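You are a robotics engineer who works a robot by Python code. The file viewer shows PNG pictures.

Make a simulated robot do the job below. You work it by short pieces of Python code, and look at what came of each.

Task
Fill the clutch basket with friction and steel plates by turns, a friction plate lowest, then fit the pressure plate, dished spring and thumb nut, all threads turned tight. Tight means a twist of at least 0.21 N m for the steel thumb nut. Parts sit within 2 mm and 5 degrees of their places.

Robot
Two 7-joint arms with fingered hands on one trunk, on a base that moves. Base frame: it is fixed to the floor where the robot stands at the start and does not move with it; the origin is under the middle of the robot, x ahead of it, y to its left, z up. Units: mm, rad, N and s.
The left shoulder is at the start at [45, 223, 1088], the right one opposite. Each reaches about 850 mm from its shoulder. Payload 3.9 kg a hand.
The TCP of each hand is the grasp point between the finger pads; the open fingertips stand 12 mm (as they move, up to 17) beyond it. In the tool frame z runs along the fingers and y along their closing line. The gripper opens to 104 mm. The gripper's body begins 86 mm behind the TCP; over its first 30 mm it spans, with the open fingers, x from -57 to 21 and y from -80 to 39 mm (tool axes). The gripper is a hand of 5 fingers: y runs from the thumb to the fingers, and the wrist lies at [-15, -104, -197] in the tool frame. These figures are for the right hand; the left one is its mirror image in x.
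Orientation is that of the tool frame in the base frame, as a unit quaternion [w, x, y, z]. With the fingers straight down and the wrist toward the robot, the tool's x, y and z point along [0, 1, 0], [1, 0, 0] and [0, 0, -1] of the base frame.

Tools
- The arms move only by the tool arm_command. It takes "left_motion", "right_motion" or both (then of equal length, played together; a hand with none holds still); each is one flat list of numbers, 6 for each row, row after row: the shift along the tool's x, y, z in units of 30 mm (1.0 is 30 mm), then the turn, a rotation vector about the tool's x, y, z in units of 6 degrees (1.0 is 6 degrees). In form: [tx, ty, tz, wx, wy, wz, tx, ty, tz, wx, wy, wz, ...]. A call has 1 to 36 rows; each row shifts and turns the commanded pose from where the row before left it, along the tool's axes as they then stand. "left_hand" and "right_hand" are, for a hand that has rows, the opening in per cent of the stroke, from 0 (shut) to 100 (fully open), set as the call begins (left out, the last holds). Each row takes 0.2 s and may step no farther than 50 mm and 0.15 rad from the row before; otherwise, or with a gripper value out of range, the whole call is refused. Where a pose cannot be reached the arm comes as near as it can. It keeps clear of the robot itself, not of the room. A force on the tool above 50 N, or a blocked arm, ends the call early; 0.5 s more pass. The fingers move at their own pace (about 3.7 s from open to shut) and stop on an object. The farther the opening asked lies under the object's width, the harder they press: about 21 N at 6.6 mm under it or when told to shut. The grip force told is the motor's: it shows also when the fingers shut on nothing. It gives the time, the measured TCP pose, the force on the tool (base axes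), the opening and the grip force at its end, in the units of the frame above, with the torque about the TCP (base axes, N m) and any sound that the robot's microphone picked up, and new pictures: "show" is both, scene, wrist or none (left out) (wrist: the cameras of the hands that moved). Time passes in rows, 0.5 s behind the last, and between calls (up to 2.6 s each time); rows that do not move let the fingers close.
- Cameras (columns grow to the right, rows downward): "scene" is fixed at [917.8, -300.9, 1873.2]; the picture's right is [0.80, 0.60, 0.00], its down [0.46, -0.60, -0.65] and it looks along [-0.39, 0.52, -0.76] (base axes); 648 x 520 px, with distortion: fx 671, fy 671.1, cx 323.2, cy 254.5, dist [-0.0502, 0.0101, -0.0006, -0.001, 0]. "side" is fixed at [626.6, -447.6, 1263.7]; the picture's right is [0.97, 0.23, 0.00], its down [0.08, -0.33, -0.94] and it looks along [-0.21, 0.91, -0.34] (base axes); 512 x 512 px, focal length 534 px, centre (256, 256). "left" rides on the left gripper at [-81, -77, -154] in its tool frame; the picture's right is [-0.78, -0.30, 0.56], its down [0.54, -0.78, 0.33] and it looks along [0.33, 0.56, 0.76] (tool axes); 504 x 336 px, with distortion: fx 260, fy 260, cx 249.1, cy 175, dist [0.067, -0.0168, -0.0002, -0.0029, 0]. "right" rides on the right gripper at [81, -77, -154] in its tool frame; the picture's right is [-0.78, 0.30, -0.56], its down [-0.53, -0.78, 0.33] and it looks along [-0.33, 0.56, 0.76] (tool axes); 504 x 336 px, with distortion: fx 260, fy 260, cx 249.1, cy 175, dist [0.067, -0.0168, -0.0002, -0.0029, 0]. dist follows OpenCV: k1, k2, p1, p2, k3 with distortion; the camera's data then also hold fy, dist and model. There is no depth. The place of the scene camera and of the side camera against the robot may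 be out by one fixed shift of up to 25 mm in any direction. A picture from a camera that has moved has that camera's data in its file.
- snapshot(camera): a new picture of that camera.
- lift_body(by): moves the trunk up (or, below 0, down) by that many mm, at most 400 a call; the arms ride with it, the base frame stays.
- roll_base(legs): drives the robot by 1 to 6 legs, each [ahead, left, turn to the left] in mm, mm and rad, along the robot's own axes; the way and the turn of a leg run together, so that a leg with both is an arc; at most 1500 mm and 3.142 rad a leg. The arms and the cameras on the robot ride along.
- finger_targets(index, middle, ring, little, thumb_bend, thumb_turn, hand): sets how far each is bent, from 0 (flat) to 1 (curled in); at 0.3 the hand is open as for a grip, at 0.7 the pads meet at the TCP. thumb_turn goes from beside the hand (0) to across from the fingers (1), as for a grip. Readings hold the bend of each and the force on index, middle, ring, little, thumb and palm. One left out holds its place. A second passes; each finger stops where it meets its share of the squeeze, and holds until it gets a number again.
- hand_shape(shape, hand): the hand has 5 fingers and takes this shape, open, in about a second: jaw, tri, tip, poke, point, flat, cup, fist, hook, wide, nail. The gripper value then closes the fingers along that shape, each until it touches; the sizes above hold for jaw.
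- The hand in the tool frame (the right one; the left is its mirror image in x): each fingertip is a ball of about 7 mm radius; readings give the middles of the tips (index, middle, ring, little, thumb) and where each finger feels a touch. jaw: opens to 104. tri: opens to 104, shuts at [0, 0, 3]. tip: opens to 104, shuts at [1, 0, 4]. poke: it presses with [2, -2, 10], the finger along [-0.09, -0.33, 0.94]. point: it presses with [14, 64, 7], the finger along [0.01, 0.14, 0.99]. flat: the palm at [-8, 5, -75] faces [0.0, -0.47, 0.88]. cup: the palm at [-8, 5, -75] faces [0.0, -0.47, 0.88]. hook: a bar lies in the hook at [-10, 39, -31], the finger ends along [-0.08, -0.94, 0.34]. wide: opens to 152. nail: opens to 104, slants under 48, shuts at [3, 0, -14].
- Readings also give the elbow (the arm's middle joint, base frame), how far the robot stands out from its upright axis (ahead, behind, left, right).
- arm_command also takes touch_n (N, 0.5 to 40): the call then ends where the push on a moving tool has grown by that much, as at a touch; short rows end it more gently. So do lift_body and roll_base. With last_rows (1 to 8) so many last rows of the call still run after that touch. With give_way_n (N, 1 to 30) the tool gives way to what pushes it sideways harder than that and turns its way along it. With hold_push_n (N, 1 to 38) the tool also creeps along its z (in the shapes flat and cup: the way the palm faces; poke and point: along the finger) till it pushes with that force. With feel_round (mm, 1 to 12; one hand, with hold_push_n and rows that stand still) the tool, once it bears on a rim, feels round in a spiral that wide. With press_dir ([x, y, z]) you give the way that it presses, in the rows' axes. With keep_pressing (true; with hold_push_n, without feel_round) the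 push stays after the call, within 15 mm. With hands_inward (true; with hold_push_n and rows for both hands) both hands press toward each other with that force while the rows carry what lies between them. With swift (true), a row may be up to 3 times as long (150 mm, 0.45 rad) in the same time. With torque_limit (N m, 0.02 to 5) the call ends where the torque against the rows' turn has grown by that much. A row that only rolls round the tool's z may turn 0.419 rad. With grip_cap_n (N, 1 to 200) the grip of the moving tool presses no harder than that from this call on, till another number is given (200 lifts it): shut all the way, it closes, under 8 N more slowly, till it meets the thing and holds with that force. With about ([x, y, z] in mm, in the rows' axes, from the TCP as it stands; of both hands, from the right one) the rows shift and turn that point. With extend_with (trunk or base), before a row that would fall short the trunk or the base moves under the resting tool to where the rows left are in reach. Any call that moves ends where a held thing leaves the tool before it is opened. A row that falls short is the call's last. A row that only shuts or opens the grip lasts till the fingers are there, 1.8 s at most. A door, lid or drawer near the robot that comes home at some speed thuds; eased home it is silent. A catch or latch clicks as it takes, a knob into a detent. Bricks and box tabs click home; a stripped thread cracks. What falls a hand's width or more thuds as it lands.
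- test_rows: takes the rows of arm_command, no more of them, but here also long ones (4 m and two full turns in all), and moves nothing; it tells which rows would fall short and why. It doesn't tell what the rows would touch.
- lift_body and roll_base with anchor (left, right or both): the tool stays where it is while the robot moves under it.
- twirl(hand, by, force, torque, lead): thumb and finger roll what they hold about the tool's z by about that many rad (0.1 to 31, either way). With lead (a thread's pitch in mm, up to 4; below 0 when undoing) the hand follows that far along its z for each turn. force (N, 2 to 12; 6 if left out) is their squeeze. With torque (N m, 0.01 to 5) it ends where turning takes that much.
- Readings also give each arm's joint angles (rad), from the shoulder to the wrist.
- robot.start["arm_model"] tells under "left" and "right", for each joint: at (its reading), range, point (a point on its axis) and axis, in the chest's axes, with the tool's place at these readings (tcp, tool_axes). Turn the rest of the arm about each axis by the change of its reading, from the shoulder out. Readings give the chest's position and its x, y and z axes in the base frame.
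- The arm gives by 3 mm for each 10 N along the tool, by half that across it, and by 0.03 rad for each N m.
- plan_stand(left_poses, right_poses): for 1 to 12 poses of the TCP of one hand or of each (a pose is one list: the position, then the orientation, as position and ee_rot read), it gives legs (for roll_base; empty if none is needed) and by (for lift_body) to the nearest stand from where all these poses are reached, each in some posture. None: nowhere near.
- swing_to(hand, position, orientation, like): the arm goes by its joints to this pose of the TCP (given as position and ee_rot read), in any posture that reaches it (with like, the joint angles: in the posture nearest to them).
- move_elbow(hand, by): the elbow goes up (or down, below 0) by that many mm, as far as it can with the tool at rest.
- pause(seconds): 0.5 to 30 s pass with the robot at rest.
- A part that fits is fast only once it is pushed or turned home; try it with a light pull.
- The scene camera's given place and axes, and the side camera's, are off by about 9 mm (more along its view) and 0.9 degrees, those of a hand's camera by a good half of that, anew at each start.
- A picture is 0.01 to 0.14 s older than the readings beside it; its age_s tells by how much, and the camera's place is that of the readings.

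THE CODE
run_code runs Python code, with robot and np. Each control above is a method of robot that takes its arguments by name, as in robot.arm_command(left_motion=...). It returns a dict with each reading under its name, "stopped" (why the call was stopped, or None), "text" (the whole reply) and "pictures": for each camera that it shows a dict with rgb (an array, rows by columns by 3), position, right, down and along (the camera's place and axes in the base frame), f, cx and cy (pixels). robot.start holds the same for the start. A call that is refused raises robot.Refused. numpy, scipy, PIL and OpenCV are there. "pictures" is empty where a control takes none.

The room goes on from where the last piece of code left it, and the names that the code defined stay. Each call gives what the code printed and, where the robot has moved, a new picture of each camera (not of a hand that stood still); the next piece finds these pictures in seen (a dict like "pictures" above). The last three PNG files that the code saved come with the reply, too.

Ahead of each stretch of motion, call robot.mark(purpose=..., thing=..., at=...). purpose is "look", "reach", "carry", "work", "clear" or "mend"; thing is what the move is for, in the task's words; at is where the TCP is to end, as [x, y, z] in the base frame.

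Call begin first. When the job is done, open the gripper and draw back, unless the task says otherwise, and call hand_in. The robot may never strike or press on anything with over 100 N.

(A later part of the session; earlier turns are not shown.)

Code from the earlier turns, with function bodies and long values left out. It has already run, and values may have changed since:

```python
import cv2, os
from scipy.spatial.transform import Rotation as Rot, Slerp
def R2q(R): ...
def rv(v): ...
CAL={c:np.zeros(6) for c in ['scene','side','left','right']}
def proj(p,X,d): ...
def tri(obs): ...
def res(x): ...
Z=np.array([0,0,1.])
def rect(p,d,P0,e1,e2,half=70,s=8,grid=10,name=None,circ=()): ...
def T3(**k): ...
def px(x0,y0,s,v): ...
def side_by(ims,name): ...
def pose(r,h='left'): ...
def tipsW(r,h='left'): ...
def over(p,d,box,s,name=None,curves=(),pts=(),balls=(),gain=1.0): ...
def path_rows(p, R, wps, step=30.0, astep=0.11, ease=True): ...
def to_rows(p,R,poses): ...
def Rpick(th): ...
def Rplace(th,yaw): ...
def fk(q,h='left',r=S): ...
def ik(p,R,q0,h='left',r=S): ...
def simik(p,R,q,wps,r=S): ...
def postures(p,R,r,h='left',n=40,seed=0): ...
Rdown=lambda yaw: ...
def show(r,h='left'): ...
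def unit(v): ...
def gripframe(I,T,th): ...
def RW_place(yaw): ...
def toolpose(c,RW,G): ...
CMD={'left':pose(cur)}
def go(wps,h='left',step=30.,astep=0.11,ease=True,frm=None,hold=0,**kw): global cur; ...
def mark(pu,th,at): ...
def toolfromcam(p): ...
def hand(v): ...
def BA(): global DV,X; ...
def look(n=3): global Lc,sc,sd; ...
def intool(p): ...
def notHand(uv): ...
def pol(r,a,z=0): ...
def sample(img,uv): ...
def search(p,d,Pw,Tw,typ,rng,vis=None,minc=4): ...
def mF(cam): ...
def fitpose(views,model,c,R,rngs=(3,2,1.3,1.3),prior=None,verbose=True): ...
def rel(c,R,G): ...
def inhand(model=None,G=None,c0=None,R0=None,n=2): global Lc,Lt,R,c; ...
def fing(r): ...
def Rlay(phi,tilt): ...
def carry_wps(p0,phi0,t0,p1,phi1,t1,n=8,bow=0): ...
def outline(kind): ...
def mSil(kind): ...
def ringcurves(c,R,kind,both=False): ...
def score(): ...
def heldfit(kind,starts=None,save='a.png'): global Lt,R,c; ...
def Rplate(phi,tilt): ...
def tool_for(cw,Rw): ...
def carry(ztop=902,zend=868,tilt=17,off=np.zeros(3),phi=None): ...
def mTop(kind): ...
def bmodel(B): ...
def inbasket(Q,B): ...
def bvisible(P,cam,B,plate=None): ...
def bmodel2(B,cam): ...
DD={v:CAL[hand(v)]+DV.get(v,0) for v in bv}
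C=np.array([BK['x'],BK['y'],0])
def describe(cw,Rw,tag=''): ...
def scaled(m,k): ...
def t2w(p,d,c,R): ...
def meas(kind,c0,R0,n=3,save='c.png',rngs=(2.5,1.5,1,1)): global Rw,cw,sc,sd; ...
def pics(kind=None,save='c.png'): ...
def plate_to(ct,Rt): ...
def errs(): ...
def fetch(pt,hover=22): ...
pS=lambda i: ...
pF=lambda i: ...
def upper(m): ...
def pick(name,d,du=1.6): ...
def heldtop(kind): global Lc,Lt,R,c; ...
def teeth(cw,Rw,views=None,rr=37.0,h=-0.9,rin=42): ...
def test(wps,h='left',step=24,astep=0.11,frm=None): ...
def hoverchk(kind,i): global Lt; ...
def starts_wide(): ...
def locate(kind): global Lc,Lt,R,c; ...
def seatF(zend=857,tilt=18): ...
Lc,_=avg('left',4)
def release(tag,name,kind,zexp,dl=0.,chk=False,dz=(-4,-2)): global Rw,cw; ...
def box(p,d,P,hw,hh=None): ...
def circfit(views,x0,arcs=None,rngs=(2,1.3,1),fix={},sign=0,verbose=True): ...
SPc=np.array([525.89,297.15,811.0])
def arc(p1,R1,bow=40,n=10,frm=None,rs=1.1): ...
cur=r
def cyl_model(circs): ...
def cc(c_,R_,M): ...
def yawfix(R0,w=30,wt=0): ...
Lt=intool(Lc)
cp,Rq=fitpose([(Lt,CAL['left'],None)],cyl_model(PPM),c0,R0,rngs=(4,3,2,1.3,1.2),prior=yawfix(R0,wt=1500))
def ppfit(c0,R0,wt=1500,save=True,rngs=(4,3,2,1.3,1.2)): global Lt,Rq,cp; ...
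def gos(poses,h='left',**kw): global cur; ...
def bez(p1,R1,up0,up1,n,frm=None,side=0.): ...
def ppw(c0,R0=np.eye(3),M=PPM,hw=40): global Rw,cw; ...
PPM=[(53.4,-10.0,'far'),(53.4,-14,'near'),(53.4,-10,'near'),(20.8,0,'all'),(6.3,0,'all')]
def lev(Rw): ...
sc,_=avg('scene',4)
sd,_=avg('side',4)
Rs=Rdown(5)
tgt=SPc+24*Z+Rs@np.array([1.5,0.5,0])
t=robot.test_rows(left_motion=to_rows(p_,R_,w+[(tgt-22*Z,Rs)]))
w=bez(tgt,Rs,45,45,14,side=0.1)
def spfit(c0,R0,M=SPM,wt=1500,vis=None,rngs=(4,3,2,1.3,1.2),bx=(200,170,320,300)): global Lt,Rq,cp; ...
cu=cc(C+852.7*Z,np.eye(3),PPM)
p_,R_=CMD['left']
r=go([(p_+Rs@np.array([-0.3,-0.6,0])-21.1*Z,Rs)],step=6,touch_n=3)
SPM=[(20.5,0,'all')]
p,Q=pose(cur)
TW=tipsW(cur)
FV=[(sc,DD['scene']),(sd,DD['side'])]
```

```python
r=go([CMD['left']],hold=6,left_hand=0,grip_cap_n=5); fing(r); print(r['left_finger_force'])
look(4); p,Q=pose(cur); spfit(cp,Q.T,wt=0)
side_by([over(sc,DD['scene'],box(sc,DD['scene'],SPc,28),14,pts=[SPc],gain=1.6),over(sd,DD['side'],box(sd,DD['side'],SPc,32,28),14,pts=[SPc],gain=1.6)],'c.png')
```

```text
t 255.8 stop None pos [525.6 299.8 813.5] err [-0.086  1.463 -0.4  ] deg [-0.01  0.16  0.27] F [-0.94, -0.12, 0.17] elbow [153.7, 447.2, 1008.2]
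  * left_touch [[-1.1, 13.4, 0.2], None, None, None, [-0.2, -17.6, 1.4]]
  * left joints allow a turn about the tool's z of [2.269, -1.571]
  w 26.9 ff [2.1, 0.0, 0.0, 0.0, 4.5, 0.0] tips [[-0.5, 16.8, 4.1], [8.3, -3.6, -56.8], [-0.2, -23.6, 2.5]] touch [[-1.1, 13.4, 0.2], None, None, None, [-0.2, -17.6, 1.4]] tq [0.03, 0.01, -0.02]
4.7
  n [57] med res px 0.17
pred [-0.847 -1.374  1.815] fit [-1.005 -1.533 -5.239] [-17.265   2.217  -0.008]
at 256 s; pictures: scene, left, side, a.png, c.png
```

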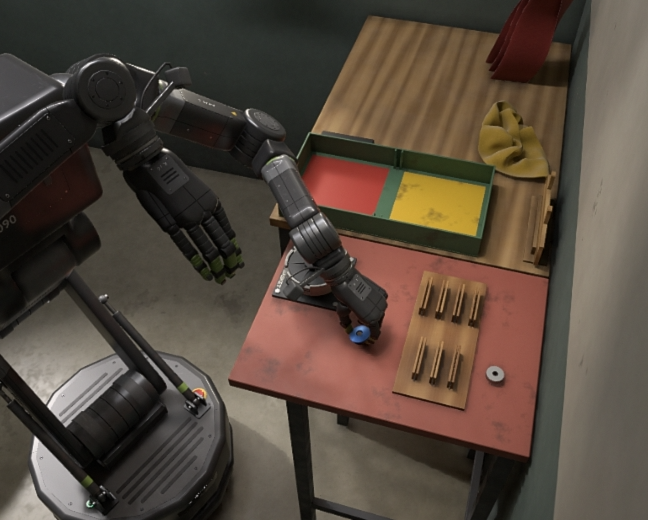

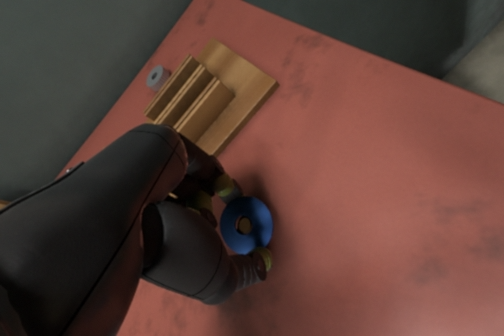

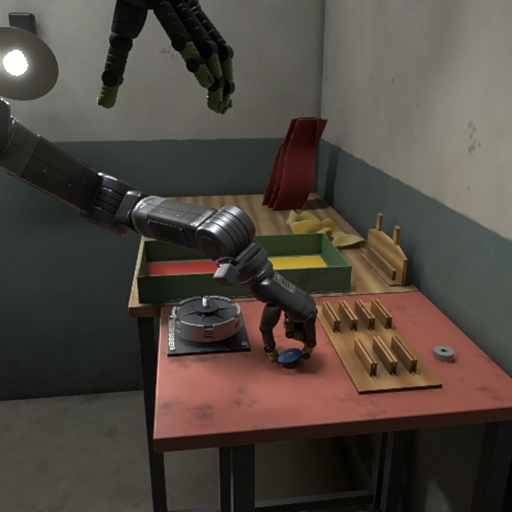

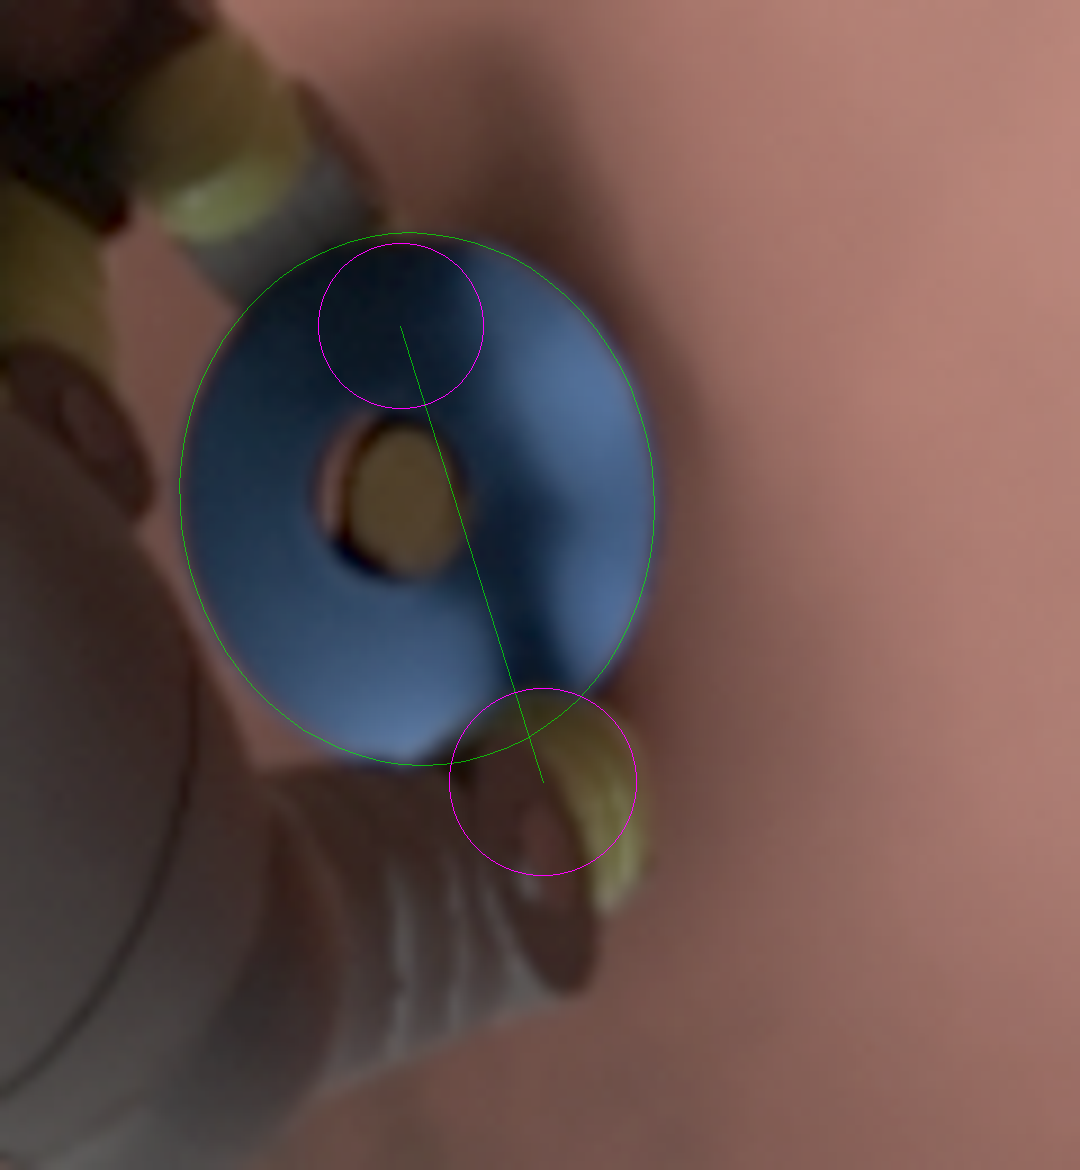

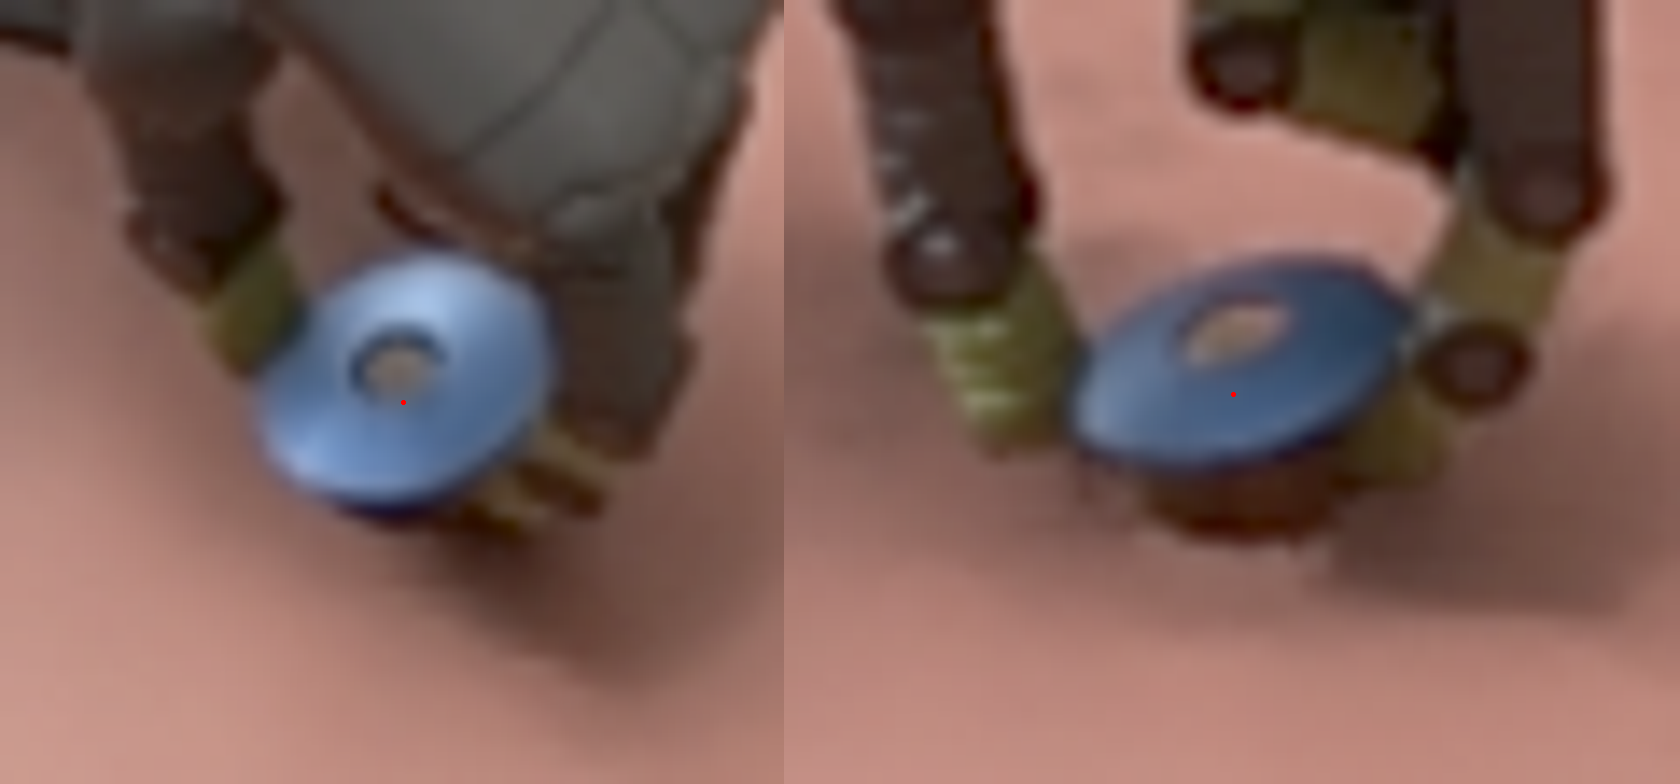

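```python
p_,R_=CMD['left']; mark('mend','dished spring',p_+2*Z)
Rs2=Rs@rv(np.radians([-1.8,0,0]))
r=gos([(p_,R_)]*5+[(p_+1*Z,Rs@rv(np.radians([-0.9,0,0]))),(p_+2.0*Z+Rs@np.array([-0.4,0,0]),Rs2)],left_hand=45); fing(r)
look(5); FV=[(sc,DD['scene']),(sd,DD['side'])]; s_=circfit(FV,[*SPc,20.1])
p,Q=pose(cur); spfit(Q.T@(SPc-p)+[1.5,-1.0,0],Q.T)
TW=tipsW(cur)
side_by([over(sc,DD['scene'],box(sc,DD['scene'],SPc,28),14,curves=[TW[[0,4]]],pts=[s_[:3]],gain=1.8),over(sd,DD['side'],box(sd,DD['side'],SPc,32,28),14,curves=[TW[[0,4]]],pts=[s_[:3]],gain=1.8)],'c.png')
```

```text
t 258.7 stop None pos [526.6 299.3 816.6] err [0.879 1.362 0.7  ] deg [0.38 0.52 0.36] F [-0.6, 0.1, -0.6] elbow [149.8, 448.4, 1005.8]
  * left joints allow a turn about the tool's z of [2.443, -1.571]
  w 46.4 ff [0.1, 0.0, 0.1, 0.0, 0.0, 0.1] tips [[-0.1, 30.1, 4.1], [8.2, -4.1, -47.5], [-0.8, -31.8, 2.8]] touch None tq [-0.02, -0.03, 0.01]
   circ [525.16 297.9  810.72  20.21] [57, 56] 0.23
  n [60] med res px 0.13
pred [-0.616 -2.036  5.562] fit [-0.336 -2.409  1.906] [-0.004  0.003  0.   ]
at 259 s; pictures: scene, left, side, a.png, c.png
```

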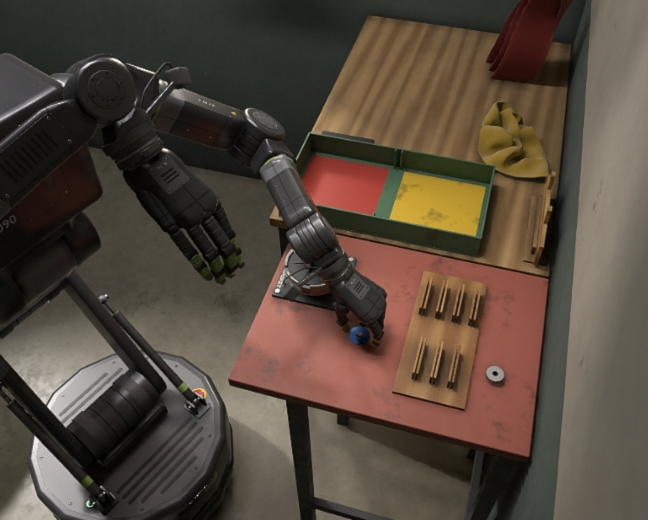

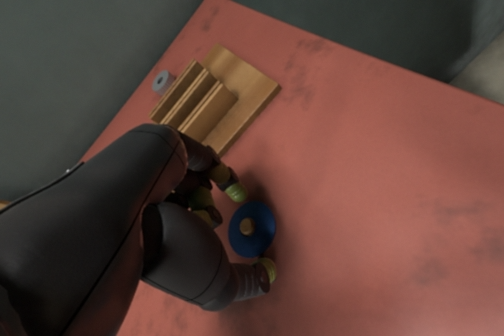

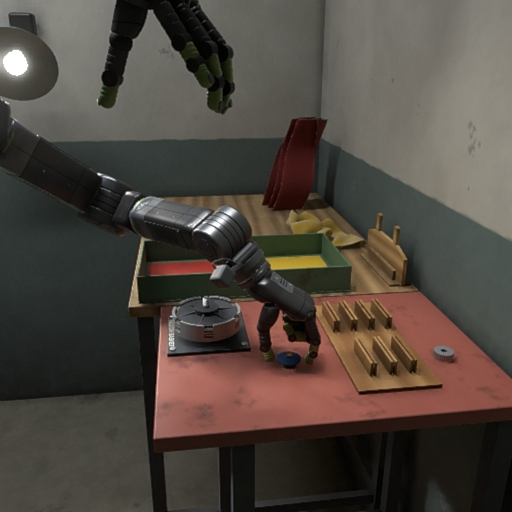

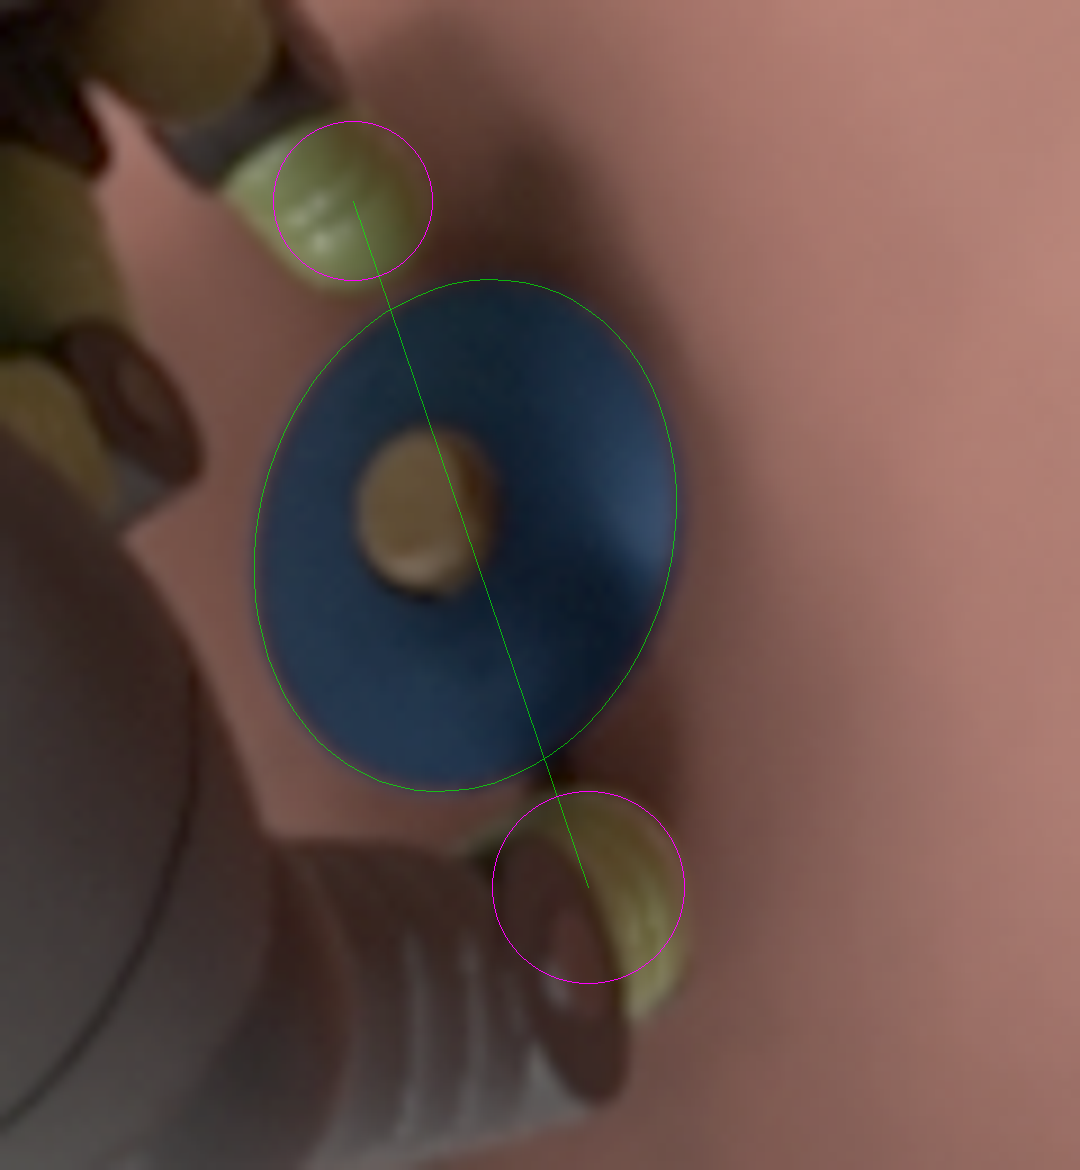

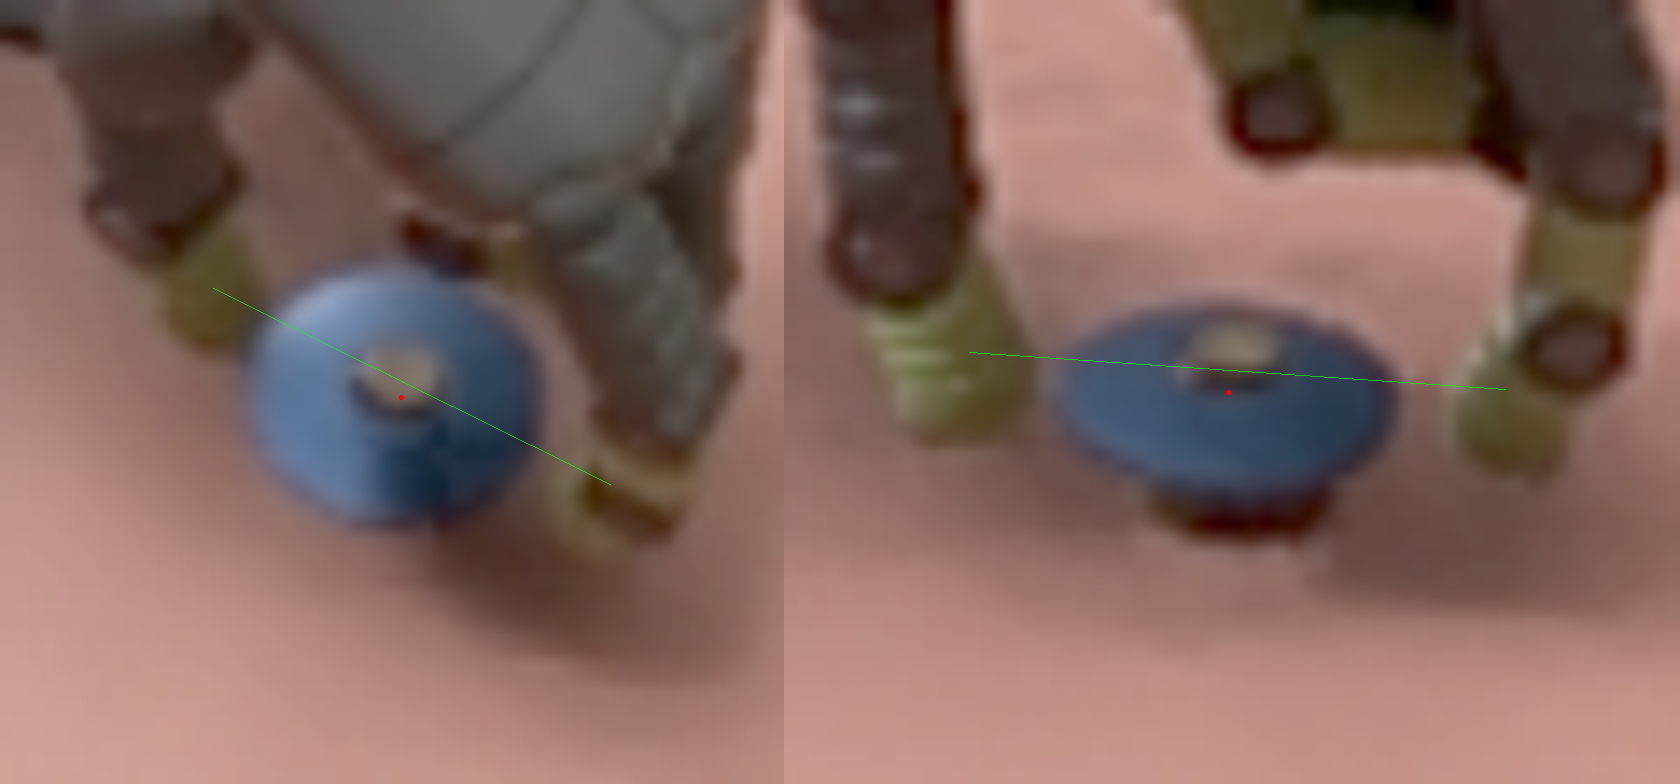

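```python
sd0,sc0,Lc0=sd,sc,Lc
def shift(a,b,bx):
    A=a['f64'].mean(2).astype(np.float32); B=b['f64'].mean(2).astype(np.float32)
    m=np.zeros(A.shape,np.uint8); m[bx[1]:bx[3],bx[0]:bx[2]]=255
    _,W=cv2.findTransformECC(A,B,np.eye(2,3,dtype=np.float32),cv2.MOTION_TRANSLATION,(3,100,1e-6),m,1); return W[:,2]
p_,R_=CMD['left']
r=gos([(p_+1.6*Z+Rs@np.array([0,-0.6,0]),R_)]); fing(r)
look(5); p,Q=pose(cur); spfit(cp+[0,0,2],Q.T)
print('side px',shift(sd0,sd,(272,270,315,305)),shift(sd0,sd,(258,325,274,358)),shift(sd0,sd,(307,325,325,360)),'scene',shift(sc0,sc,(345,275,385,305)),'1mm z',proj(sd,np.array([p+50*Z,p+51*Z]),DD['side']))
side_by([over(sc,DD['scene'],box(sc,DD['scene'],SPc,28),14,pts=[s_[:3]],gain=1.8),over(sd,DD['side'],box(sd,DD['side'],SPc,32,28),14,curves=[s_[:3]+np.outer([-35,35],Rs[:,1])],pts=[s_[:3]],gain=1.8)],'c.png')
```

```text
t 259.3 stop None pos [525.5 297.4 817.6] err [ 0.377 -0.486  0.1  ] deg [0.38 0.52 0.36] F [0.3, -0.5, -0.7] elbow [149.7, 448.7, 1008.4]
  * left joints allow a turn about the tool's z of [2.443, -1.571]
  w 46.4 ff [0.0, 0.1, 0.0, 0.1, 0.0, 0.0] tips [[-0.1, 30.1, 4.1], [8.2, -4.1, -47.5], [-0.8, -31.8, 2.8]] touch None tq [-0.03, -0.02, 0.02]
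  n [57] med res px 0.1
pred [-0.336 -2.409  3.906] fit [-0.176 -2.241  4.458] [-0.001  0.     0.   ]
side px [ 0.588 -0.498] [ 0.184 -1.191] [ 0.069 -1.166] scene [ 0.168 -0.68 ] 1mm z [[289.322 326.346]
 [289.339 325.782]]
at 259 s; pictures: scene, side, a.png, c.png
```

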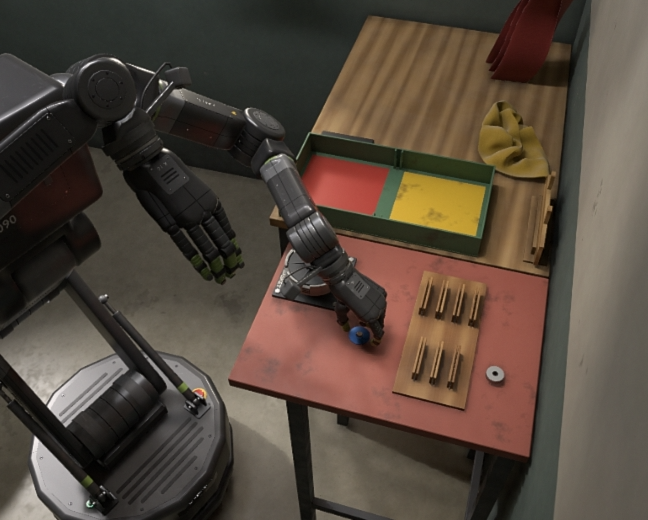

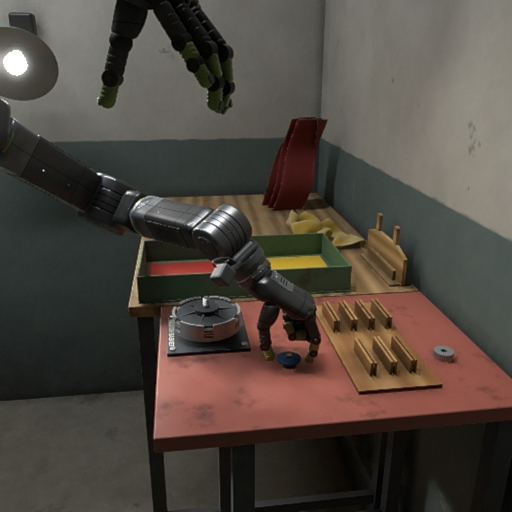

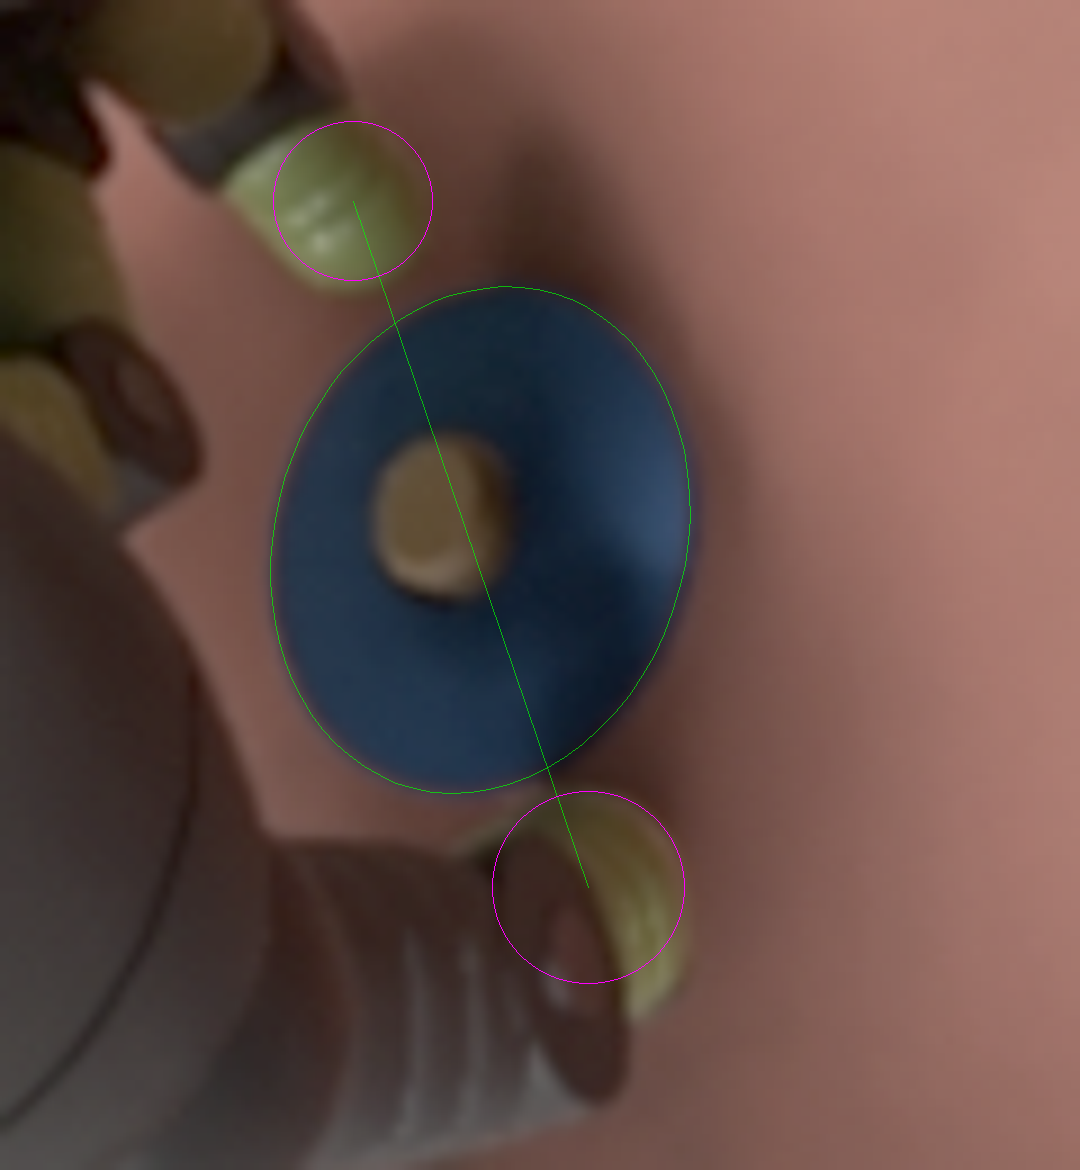

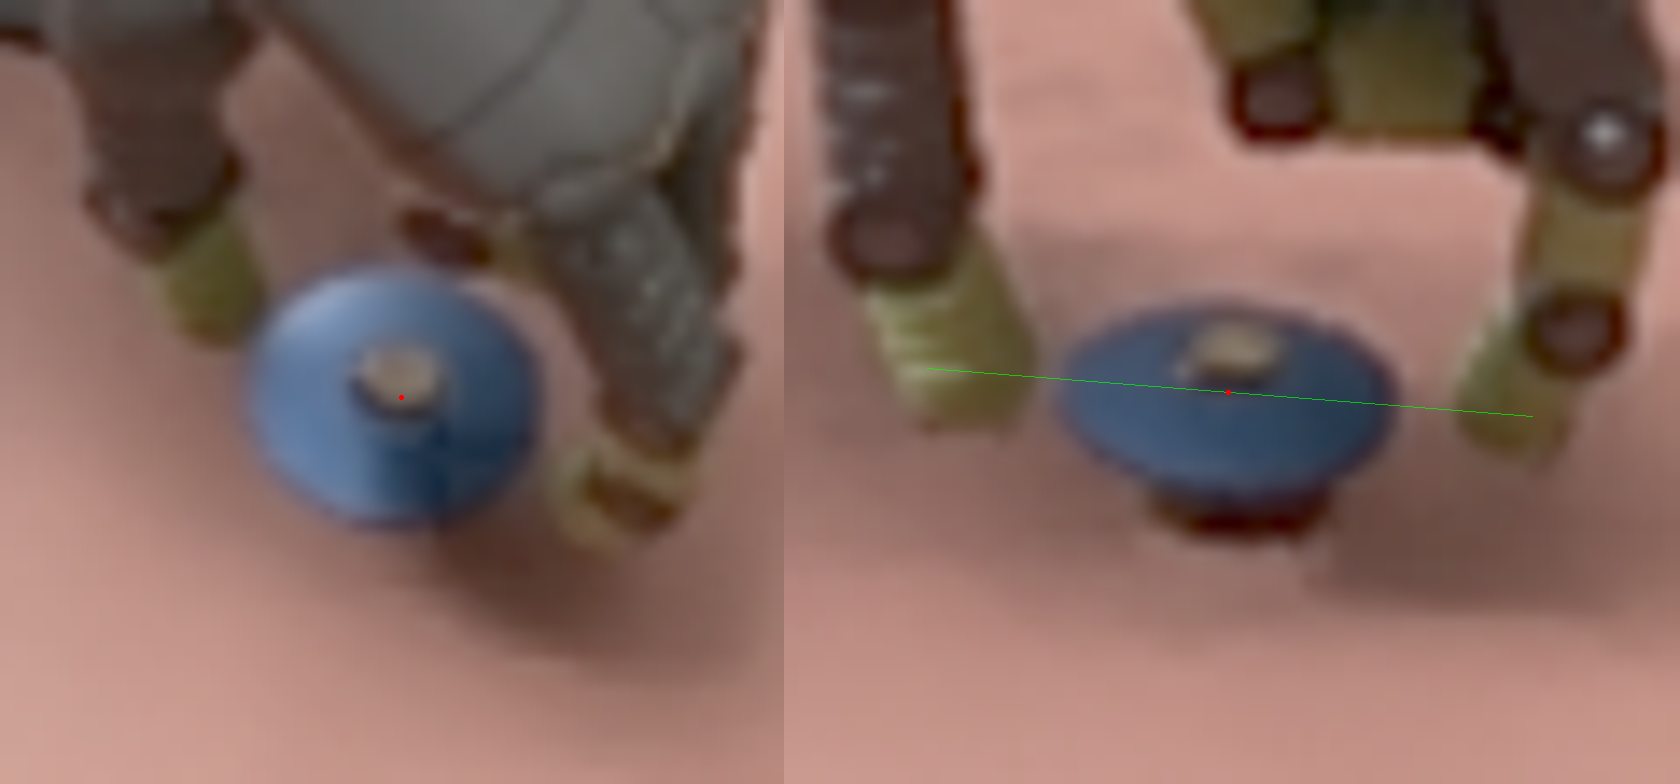

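```python
sd0,sc0,Lc0=sd,sc,Lc
r=go([CMD['left']],hold=4,left_hand=35,grip_cap_n=5); fing(r); print(r['left_finger_force'])
look(4); p,Q=pose(cur); spfit(cp,Q.T,wt=0)
side_by([over(sc,DD['scene'],box(sc,DD['scene'],SPc,28),14,pts=[s_[:3]],gain=1.8),over(sd,DD['side'],box(sd,DD['side'],SPc,32,28),14,pts=[s_[:3]],gain=1.8)],'c.png')
```

```text
t 261.2 stop None pos [524.6 298.9 817.3] err [-0.523  1.014 -0.2  ] deg [0.38 0.52 0.36] F [-0.19, -0.05, 0.17] elbow [149.7, 448.7, 1008.4]
  * left_touch [[-0.6, 17.7, 4.0], None, None, None, [-1.6, -18.8, 3.8]]
  * left joints allow a turn about the tool's z of [2.443, -1.571]
  w 35.8 ff [0.7, 0.0, 0.1, 0.1, 0.7, 0.1] tips [[-0.1, 23.9, 3.4], [8.3, -2.6, -51.3], [-0.4, -26.7, 2.6]] touch [[-0.6, 17.7, 4.0], None, None, None, [-1.6, -18.8, 3.8]] tq [0.04, -0.02, 0.0]
0.8
  n [56] med res px 0.16
pred [-0.176 -2.241  4.458] fit [-0.3   -0.863  4.542] [-0.756  2.319  0.046]
at 261 s; pictures: scene, left, side, a.png, c.png
```

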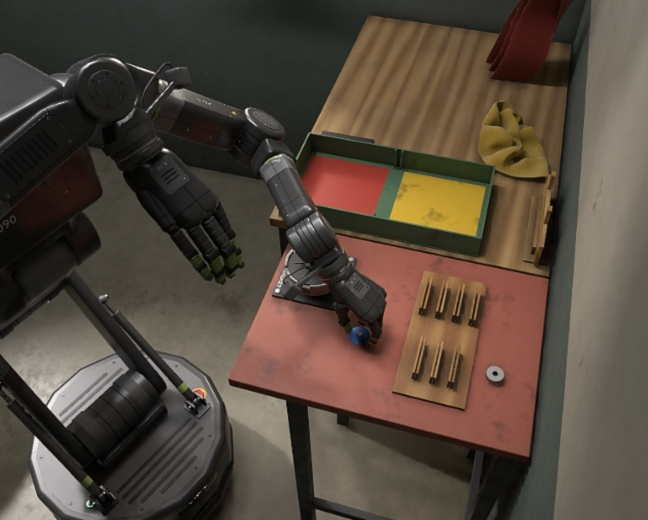

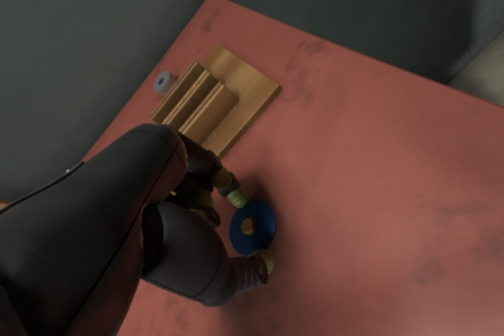

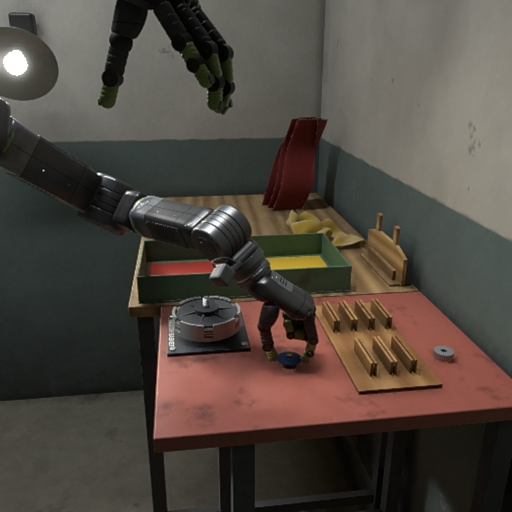

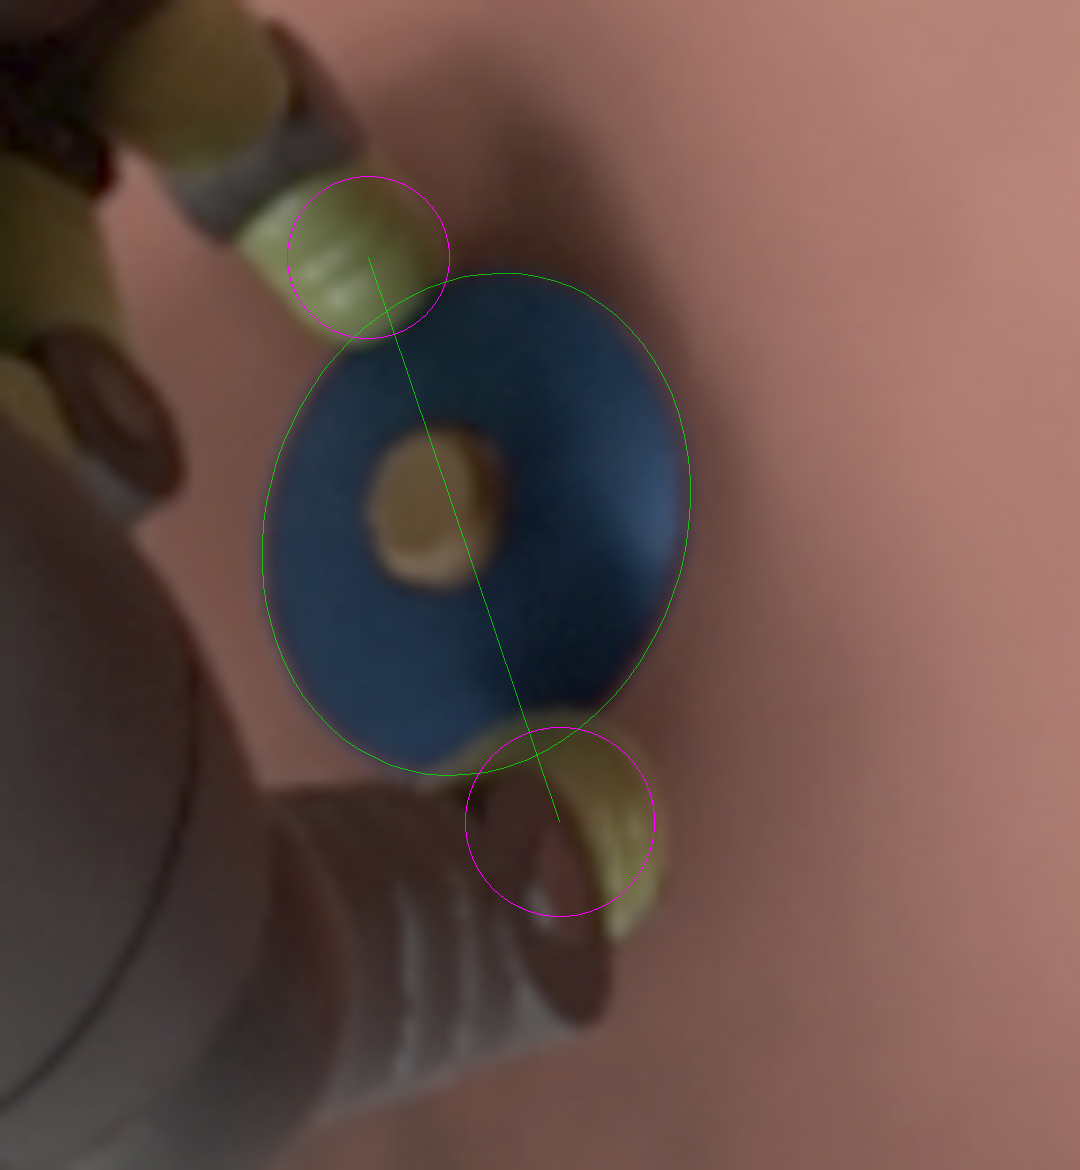

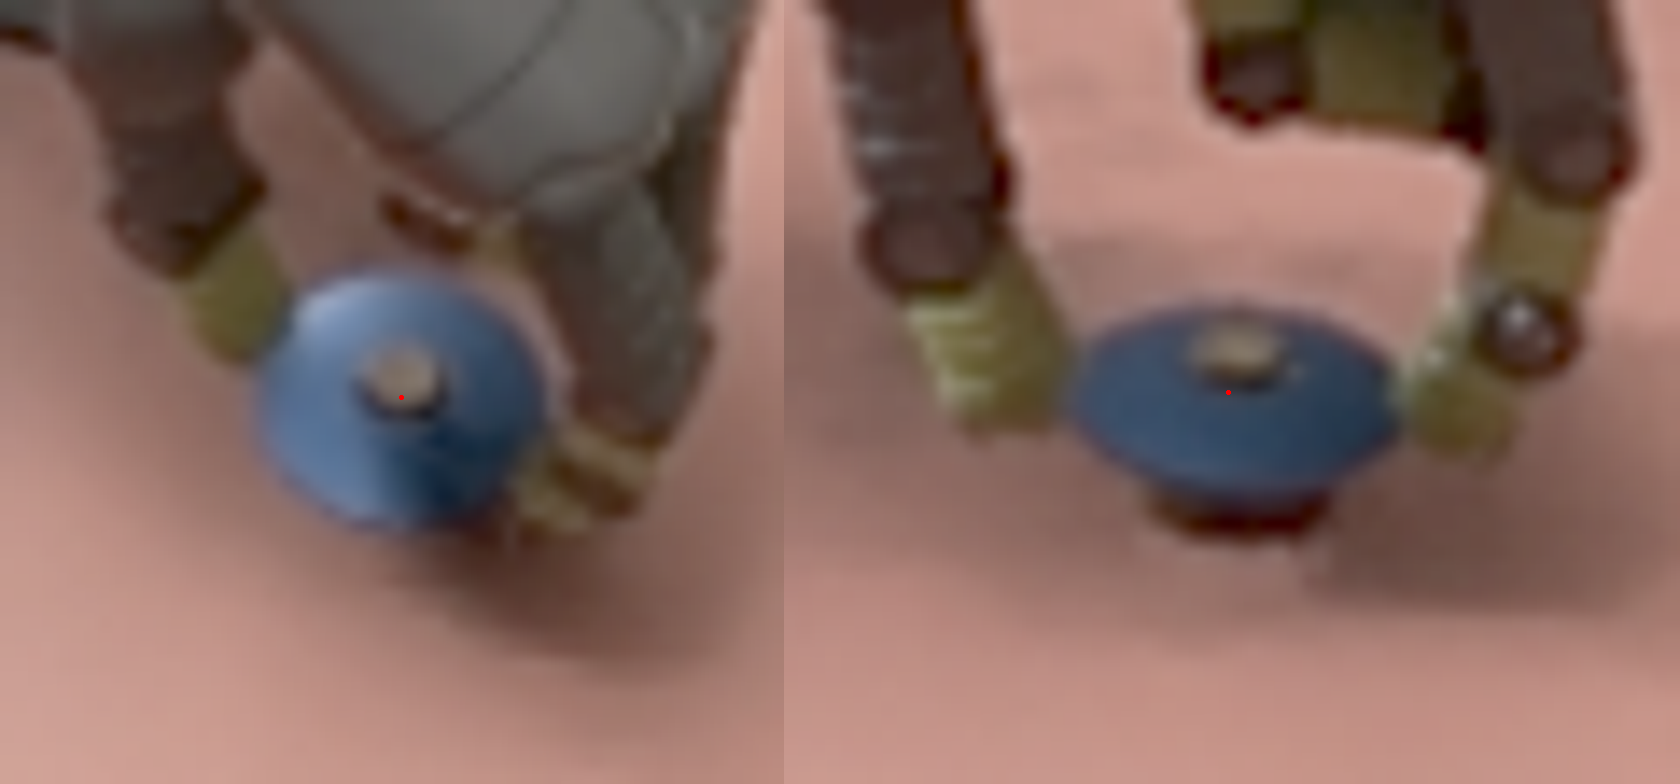

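```python
r=go([CMD['left']],hold=4,left_hand=31.5,grip_cap_n=5); fing(r); print(r['left_finger_force'])
look(4); p,Q=pose(cur); spfit(cp,Q.T,wt=0)
side_by([over(sc,DD['scene'],box(sc,DD['scene'],SPc,28),14,pts=[s_[:3]],gain=1.8),over(sd,DD['side'],box(sd,DD['side'],SPc,32,28),14,pts=[s_[:3]],gain=1.8)],'c.png')
```

```text
t 262.8 stop None pos [524.5 298.8 817.2] err [-0.623  0.914 -0.3  ] deg [0.38 0.52 0.36] F [0.05, -0.02, 0.38] elbow [149.7, 448.7, 1008.4]
  * left_touch [[0.4, 17.4, 3.7], None, None, None, [-0.3, -18.9, 3.5]]
  * left joints allow a turn about the tool's z of [2.443, -1.571]
  w 33.8 ff [4.0, 0.0, 0.1, 0.1, 4.0, 0.1] tips [[-0.7, 23.7, 3.6], [7.5, -2.8, -53.5], [0.0, -24.9, 3.8]] touch [[0.4, 17.4, 3.7], None, None, None, [-0.3, -18.9, 3.5]] tq [0.04, -0.02, 0.01]
4.6
  n [53] med res px 0.1
pred [-0.3   -0.863  4.542] fit [-0.013 -0.72   4.413] [0.219 2.406 0.057]
at 263 s; pictures: scene, side, a.png, c.png
```

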